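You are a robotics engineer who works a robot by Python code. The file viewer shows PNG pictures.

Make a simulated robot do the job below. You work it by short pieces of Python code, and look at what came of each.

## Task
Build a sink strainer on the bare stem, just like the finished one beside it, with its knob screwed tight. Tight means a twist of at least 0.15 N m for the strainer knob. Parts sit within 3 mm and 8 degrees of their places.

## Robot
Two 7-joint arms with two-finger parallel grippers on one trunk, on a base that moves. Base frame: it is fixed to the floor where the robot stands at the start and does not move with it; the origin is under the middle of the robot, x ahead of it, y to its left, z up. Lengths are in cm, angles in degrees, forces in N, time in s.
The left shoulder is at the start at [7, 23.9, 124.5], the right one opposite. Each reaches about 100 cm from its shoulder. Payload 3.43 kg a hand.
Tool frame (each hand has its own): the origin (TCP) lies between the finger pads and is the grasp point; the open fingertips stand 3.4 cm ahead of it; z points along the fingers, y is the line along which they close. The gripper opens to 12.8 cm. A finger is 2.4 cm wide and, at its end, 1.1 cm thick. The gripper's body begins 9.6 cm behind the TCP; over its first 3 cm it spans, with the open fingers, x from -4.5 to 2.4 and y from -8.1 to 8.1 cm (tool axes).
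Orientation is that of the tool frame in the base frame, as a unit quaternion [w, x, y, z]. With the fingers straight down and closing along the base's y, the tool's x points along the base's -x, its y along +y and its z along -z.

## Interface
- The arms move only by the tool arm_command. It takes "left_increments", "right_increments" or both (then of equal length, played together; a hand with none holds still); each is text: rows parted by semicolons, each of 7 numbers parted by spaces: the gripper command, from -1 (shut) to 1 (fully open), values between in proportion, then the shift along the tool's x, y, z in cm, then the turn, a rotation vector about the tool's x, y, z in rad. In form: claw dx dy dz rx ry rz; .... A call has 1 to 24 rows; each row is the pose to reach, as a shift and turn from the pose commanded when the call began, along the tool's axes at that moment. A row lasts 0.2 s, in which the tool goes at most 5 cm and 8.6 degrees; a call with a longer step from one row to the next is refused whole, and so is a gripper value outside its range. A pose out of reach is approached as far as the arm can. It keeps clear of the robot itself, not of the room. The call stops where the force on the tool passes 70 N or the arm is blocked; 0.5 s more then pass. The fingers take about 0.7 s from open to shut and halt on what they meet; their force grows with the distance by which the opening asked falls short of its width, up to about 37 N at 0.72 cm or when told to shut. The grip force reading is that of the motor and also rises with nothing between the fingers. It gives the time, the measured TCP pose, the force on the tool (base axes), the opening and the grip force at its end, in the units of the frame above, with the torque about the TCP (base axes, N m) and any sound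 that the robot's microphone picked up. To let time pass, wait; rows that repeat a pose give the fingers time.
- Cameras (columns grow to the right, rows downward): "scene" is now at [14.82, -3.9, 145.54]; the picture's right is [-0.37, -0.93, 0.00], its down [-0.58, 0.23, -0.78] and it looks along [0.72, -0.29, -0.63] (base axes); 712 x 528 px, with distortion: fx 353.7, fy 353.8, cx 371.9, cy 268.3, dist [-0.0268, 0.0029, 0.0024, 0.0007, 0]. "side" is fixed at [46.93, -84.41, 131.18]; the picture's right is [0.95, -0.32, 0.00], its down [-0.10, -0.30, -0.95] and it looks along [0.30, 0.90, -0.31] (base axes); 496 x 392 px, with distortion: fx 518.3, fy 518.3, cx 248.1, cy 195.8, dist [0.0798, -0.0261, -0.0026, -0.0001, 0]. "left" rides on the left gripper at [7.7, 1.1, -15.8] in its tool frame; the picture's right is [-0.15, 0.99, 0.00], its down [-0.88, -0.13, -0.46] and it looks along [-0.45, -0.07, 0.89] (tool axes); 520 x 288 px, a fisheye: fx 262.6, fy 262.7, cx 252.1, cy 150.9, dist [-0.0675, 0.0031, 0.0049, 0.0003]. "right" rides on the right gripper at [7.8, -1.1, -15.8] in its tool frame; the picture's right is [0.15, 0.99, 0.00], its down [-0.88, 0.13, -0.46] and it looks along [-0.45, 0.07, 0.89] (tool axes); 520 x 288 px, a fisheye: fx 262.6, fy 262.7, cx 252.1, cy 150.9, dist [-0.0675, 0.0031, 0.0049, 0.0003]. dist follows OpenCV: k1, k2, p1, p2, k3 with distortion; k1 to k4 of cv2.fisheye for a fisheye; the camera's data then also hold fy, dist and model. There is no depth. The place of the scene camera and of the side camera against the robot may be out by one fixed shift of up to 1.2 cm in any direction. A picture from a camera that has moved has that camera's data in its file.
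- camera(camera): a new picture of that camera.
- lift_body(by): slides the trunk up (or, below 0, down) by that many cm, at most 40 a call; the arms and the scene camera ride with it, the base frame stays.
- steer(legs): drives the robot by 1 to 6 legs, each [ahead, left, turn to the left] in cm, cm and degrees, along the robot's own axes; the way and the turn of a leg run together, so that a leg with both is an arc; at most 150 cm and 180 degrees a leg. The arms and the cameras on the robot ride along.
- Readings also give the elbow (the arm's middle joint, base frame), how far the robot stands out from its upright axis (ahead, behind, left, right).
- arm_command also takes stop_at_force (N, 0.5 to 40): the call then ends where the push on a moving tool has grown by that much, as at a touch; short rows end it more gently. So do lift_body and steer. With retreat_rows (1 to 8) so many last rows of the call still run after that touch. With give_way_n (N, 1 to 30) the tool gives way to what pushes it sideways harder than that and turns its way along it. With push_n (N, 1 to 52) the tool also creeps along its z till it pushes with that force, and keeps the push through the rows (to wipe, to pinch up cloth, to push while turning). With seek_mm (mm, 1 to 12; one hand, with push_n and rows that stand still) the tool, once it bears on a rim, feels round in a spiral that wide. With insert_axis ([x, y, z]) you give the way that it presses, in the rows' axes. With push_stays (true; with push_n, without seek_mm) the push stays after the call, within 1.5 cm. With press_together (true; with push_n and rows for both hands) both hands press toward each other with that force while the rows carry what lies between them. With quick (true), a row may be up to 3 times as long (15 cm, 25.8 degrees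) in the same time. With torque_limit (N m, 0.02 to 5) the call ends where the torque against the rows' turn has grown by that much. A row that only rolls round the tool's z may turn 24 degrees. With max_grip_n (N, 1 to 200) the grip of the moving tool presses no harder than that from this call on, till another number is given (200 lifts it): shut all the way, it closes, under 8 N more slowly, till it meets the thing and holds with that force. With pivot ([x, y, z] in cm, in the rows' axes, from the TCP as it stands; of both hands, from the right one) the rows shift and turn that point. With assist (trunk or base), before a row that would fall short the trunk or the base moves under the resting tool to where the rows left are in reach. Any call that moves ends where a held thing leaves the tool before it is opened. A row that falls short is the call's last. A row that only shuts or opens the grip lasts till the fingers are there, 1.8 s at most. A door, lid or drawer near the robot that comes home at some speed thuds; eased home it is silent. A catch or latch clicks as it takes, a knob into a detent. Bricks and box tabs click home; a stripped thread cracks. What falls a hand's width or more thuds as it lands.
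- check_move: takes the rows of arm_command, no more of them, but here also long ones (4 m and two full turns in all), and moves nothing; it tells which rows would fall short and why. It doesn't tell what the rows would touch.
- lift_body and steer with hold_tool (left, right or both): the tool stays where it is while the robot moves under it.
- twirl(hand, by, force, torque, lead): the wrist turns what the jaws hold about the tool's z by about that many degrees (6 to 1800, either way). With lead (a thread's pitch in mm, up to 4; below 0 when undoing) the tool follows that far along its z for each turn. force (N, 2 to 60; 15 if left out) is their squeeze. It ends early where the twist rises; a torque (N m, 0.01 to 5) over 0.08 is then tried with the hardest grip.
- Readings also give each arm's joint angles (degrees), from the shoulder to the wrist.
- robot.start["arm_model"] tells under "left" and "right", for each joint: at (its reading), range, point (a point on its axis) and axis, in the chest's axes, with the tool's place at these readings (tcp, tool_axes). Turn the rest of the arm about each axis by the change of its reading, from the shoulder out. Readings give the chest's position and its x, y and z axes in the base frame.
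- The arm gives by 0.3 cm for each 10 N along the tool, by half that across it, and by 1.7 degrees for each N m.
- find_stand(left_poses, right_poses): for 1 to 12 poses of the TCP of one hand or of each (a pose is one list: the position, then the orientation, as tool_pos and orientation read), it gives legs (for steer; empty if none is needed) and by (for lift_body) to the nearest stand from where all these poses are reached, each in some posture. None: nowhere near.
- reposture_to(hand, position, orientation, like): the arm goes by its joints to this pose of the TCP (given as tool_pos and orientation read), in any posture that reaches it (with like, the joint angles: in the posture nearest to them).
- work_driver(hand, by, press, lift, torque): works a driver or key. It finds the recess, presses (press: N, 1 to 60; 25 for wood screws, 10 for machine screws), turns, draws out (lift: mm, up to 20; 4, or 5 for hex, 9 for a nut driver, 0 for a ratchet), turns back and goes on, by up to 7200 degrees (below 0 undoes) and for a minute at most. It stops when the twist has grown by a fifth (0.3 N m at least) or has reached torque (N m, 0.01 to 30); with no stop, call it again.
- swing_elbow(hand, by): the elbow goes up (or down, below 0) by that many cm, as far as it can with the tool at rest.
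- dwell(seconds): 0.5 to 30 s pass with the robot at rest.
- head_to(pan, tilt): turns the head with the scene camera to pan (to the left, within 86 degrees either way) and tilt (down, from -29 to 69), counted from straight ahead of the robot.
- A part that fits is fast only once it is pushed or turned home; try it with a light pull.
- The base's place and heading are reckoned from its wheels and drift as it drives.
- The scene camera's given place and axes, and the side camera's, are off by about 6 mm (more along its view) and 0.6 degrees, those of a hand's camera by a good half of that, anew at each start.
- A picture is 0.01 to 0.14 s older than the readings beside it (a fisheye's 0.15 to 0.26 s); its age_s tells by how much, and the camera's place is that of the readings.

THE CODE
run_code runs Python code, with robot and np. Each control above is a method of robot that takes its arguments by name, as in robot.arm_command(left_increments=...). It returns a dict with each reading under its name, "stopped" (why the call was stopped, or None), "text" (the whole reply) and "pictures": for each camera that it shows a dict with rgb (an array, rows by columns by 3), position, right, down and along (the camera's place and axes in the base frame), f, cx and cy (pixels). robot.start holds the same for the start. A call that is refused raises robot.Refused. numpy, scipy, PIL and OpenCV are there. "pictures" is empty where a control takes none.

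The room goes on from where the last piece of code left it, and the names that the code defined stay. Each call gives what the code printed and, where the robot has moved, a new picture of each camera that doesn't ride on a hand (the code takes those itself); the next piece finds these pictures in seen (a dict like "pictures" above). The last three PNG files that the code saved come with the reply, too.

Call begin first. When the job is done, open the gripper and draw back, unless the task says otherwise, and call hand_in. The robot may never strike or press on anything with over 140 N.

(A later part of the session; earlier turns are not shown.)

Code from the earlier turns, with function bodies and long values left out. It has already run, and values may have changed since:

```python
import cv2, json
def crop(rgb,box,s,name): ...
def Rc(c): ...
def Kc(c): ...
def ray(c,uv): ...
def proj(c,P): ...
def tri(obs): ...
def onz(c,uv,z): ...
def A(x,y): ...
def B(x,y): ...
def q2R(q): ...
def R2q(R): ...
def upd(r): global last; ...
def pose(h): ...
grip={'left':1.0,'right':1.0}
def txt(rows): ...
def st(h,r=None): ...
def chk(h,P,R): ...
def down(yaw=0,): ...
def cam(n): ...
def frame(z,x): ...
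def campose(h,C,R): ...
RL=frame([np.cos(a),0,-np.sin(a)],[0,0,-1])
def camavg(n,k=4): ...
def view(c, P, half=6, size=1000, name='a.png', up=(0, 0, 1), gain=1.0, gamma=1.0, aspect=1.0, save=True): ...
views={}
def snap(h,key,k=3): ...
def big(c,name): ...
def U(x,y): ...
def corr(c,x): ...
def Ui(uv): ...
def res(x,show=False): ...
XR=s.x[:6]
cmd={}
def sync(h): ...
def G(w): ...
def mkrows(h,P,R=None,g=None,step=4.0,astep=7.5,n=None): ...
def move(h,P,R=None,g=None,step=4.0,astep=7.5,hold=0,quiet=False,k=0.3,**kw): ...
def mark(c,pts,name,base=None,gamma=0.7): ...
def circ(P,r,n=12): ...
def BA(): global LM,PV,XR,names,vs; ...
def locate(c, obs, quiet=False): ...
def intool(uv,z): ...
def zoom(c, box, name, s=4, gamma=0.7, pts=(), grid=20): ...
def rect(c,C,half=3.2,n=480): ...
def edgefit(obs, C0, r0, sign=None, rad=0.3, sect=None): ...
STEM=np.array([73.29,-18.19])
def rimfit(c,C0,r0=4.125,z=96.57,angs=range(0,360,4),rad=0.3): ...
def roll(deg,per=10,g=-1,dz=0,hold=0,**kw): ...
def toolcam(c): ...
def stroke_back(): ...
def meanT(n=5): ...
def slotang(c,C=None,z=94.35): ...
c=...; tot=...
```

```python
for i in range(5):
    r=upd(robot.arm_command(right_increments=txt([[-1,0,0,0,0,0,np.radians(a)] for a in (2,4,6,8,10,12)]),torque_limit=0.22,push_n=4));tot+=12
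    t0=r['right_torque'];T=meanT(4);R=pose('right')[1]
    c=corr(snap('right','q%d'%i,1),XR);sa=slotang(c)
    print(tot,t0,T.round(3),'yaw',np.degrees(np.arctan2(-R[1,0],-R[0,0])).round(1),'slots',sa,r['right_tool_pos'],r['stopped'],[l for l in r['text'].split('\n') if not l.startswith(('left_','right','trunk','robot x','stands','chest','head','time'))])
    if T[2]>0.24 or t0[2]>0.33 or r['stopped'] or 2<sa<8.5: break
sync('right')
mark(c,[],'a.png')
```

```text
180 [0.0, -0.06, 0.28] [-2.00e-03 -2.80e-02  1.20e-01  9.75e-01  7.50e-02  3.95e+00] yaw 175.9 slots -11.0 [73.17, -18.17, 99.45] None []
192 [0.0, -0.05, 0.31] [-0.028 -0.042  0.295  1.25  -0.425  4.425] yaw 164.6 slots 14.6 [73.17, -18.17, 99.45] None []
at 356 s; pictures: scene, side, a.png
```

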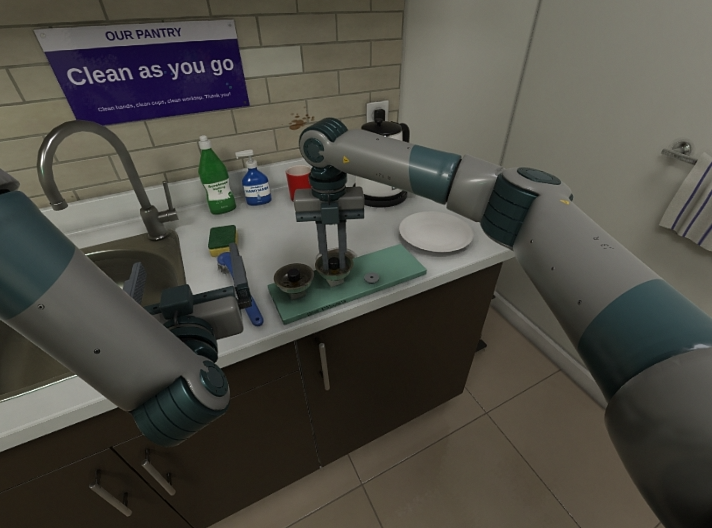

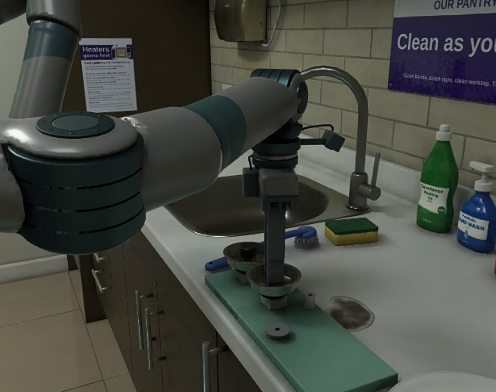

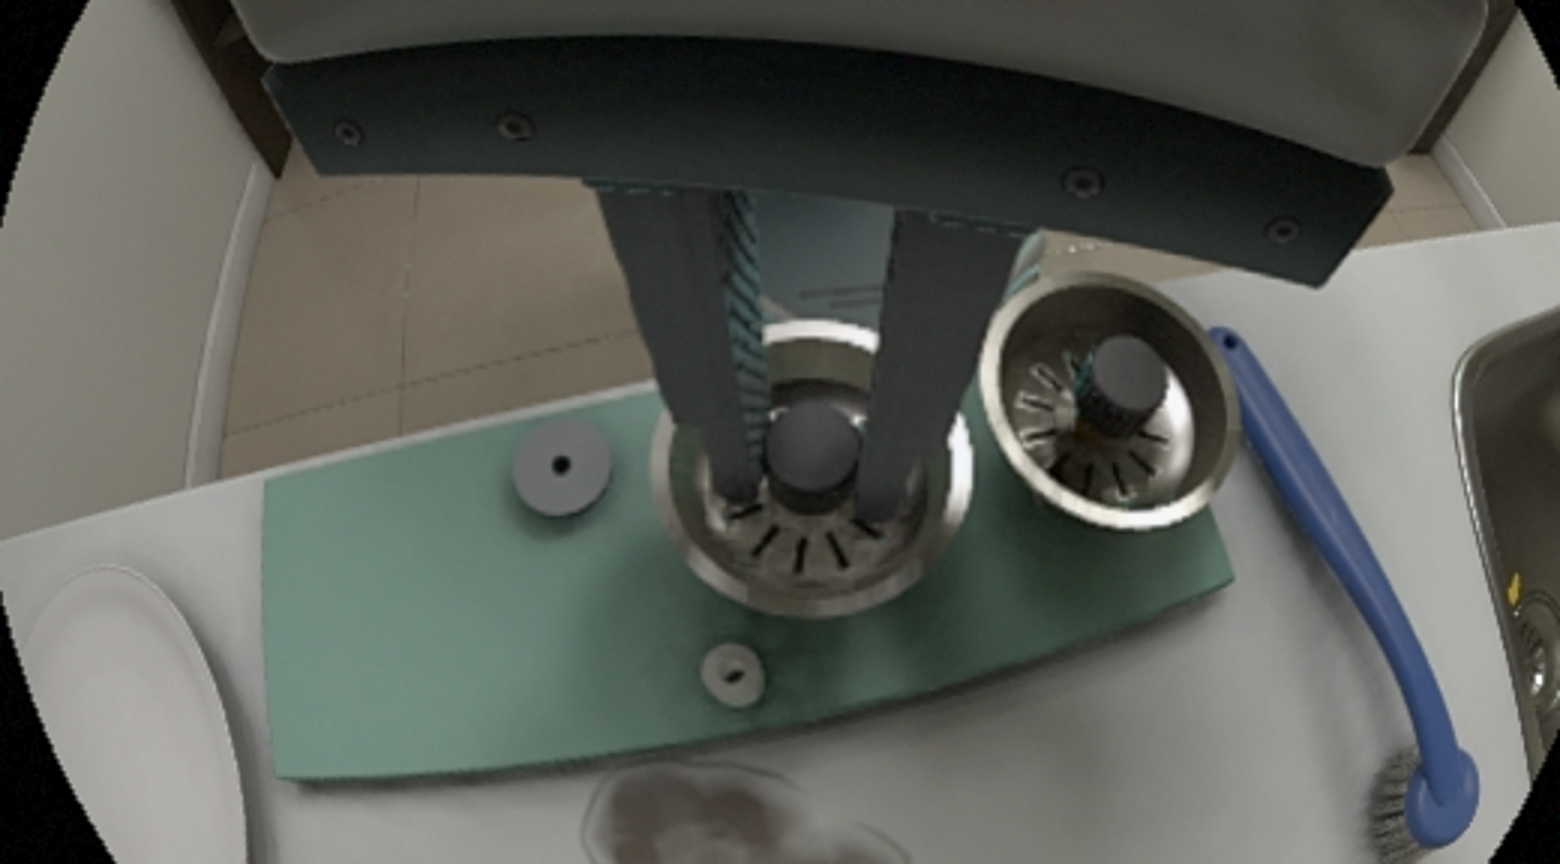

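```python
move('right',cmd['right'][0],g=G(3.6),hold=5,k=0)
move('right',cmd['right'][0]+[0,0,6],step=1.0)
move('right',[70,-16,107],down(-84),step=2,hold=1)
c=corr(snap('right','f0'),XR);mark(c,[],'a.png')
move('right',[62,-40,118],down(-40),g=1,step=3,hold=1)
crop(camavg('side')['rgb'],(215,230,325,320),10,'c.png')
```

```text
right t 357.8 pos [73.22, -18.21, 99.43] q [-0.001, 0.991, -0.135, -0.002] F [0.0, -0.2, 0.1] T [0.01, -0.02, -0.02] w 3.56 gf 0.0 stop None
right t 359.4 pos [73.22, -18.24, 105.33] q [-0.001, 0.99, -0.139, 0.003] F [0.2, -0.1, 0.2] T [0.0, -0.01, -0.01] w 3.56 gf 0.1 stop None
right t 362.8 pos [70.09, -16.2, 106.92] q [0.002, 0.673, 0.74, -0.002] F [-0.4, -0.4, 0.2] T [0.01, 0.0, 0.02] w 3.56 gf 0.0 stop None
right t 365.4 pos [61.99, -39.78, 117.87] q [0.001, 0.343, 0.939, 0.0] F [0.1, 0.3, 0.3] T [0.0, 0.03, -0.02] w 12.79 gf 0.2 stop None
at 365 s; pictures: scene, side, a.png, c.png
```

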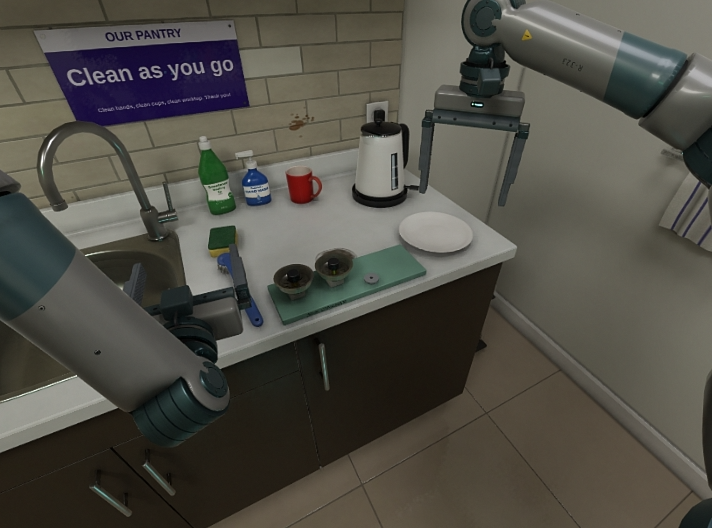

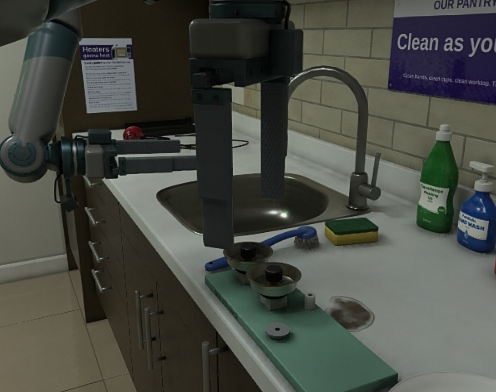

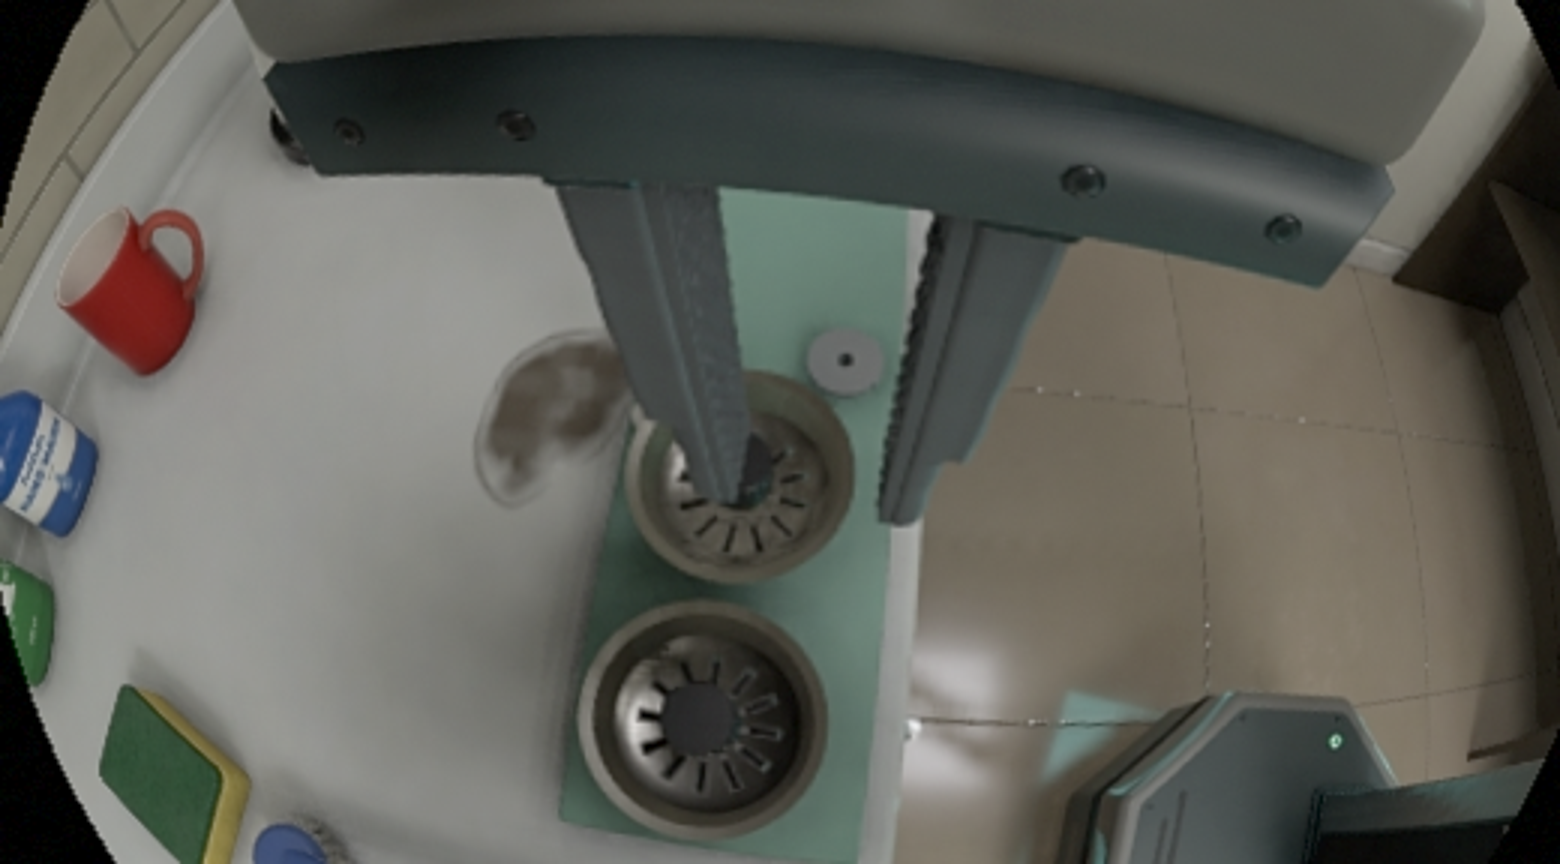

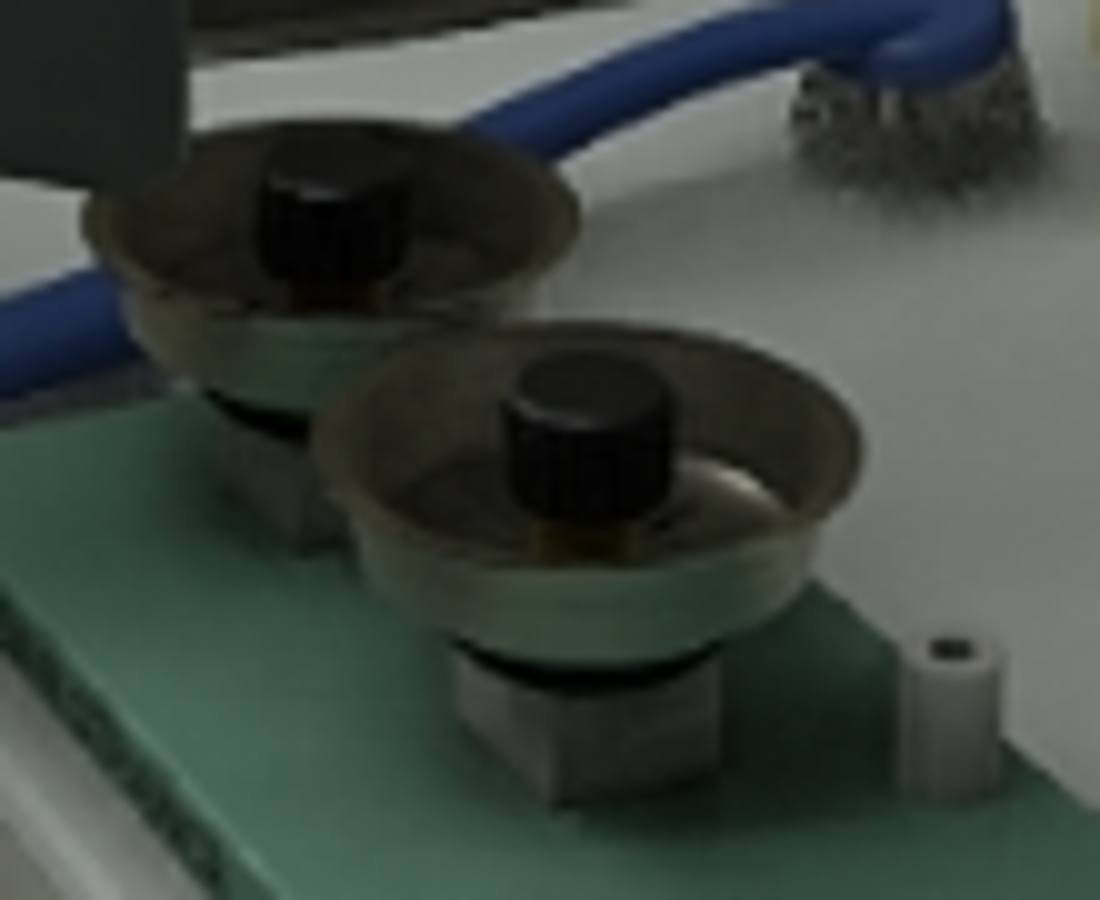

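```python
sync('left');grip['left']=1.0
P=campose('left',[52,-15.8,94.7],RL);print(P)
move('left',[P[0],P[1],108],RL,step=3)
move('left',P,RL,stop_at_force=8)
Lf=camavg('left');print(Lf['position'])
V=view(Lf,[72.8,-13.8,95],10,size=1600,name='a.png',gamma=0.55,aspect=0.45)
```

```text
[ 68.18133351 -16.9        101.56253931]
left t 367.8 pos [68.27, -16.9, 108.16] q [0.689, 0.0, 0.725, 0.002] F [0.2, 0.3, -0.4] T [0.0, 0.01, 0.02] w 12.79 gf 0.0 stop None
left t 370.9 pos [68.16, -16.95, 101.58] q [0.69, 0.001, 0.724, 0.0] F [-0.3, 0.2, 0.1] T [-0.03, 0.0, 0.02] w 12.79 gf 0.0 stop None
[ 52.11 -15.77  94.56]
at 371 s; pictures: scene, side, a.png
```

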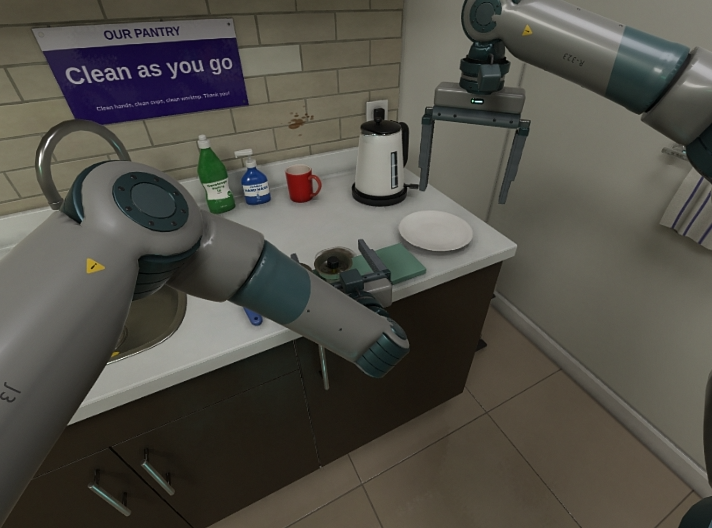

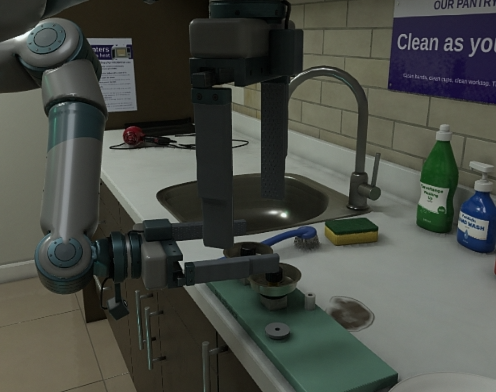

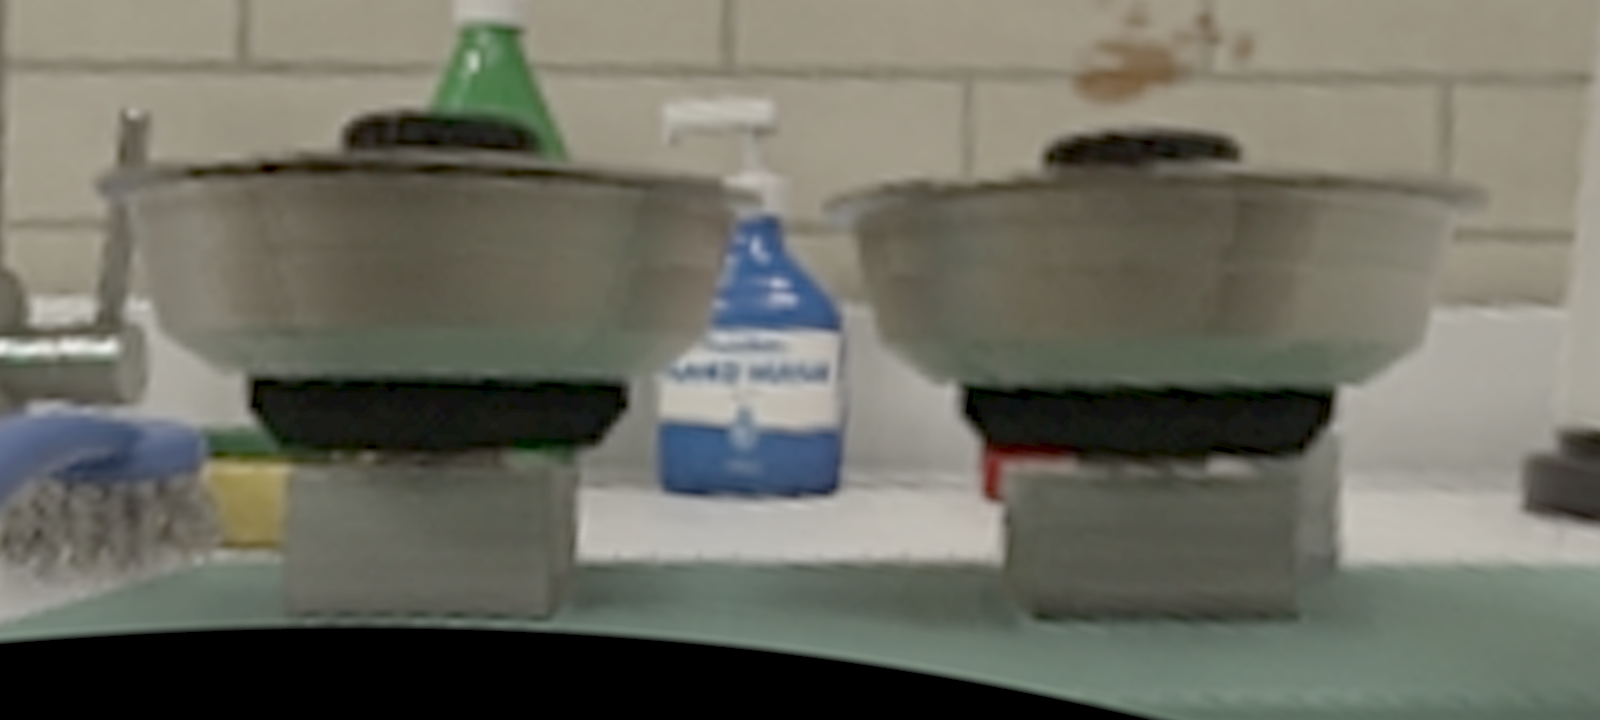

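```python
p,R=cmd['left']
move('left',p+[-3,0,7],RL,step=2)
move('left',[58,-8,113],RL,step=3)
move('right',[50,-40,122],down(-20),step=3)
r=upd(robot.dwell(seconds=2))
crop(camavg('side')['rgb'],(195,220,410,392),5,'c.png')
```

```text
left t 372.2 pos [65.2, -16.85, 108.63] q [0.689, 0.002, 0.724, 0.0] F [-0.5, -0.2, -0.6] T [0.0, -0.01, -0.02] w 12.79 gf 0.1 stop None
left t 373.8 pos [58.1, -7.89, 113.08] q [0.689, 0.002, 0.725, 0.0] F [0.1, 0.0, -0.3] T [-0.01, 0.03, 0.03] w 12.79 gf 0.1 stop None
right t 375.4 pos [50.17, -39.78, 121.96] q [0.0, 0.175, 0.985, 0.0] F [0.3, -0.1, -0.2] T [0.01, 0.02, 0.0] w 12.79 gf 0.1 stop None
at 377 s; pictures: scene, side, c.png
```

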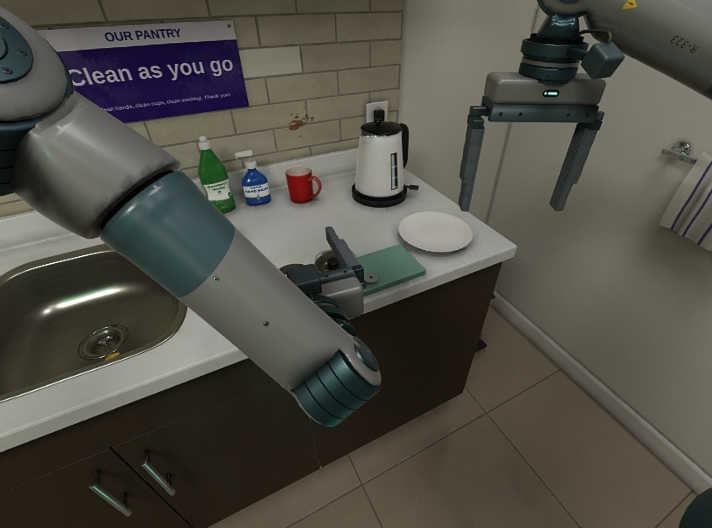

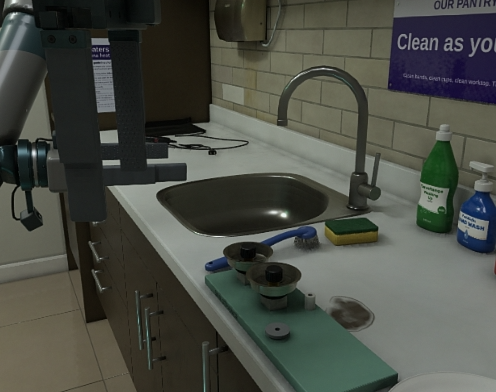

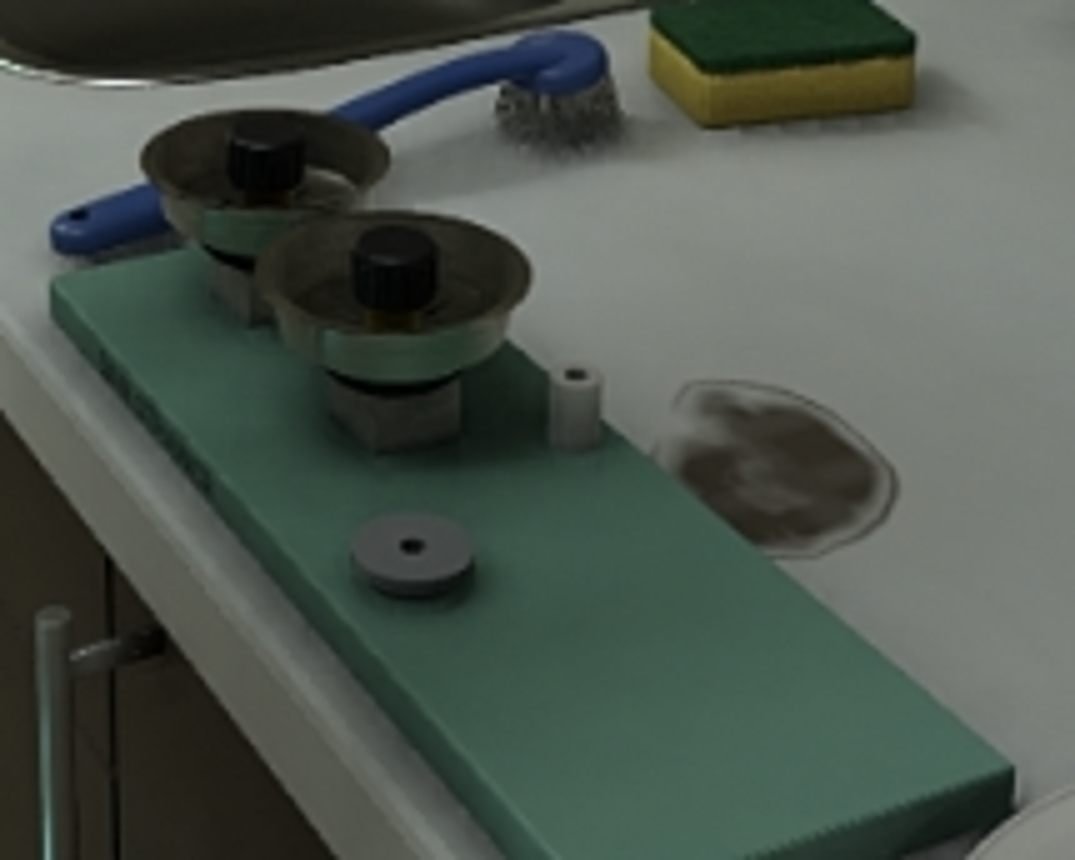

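Request:
hand_in()

```text
Handed in.
```

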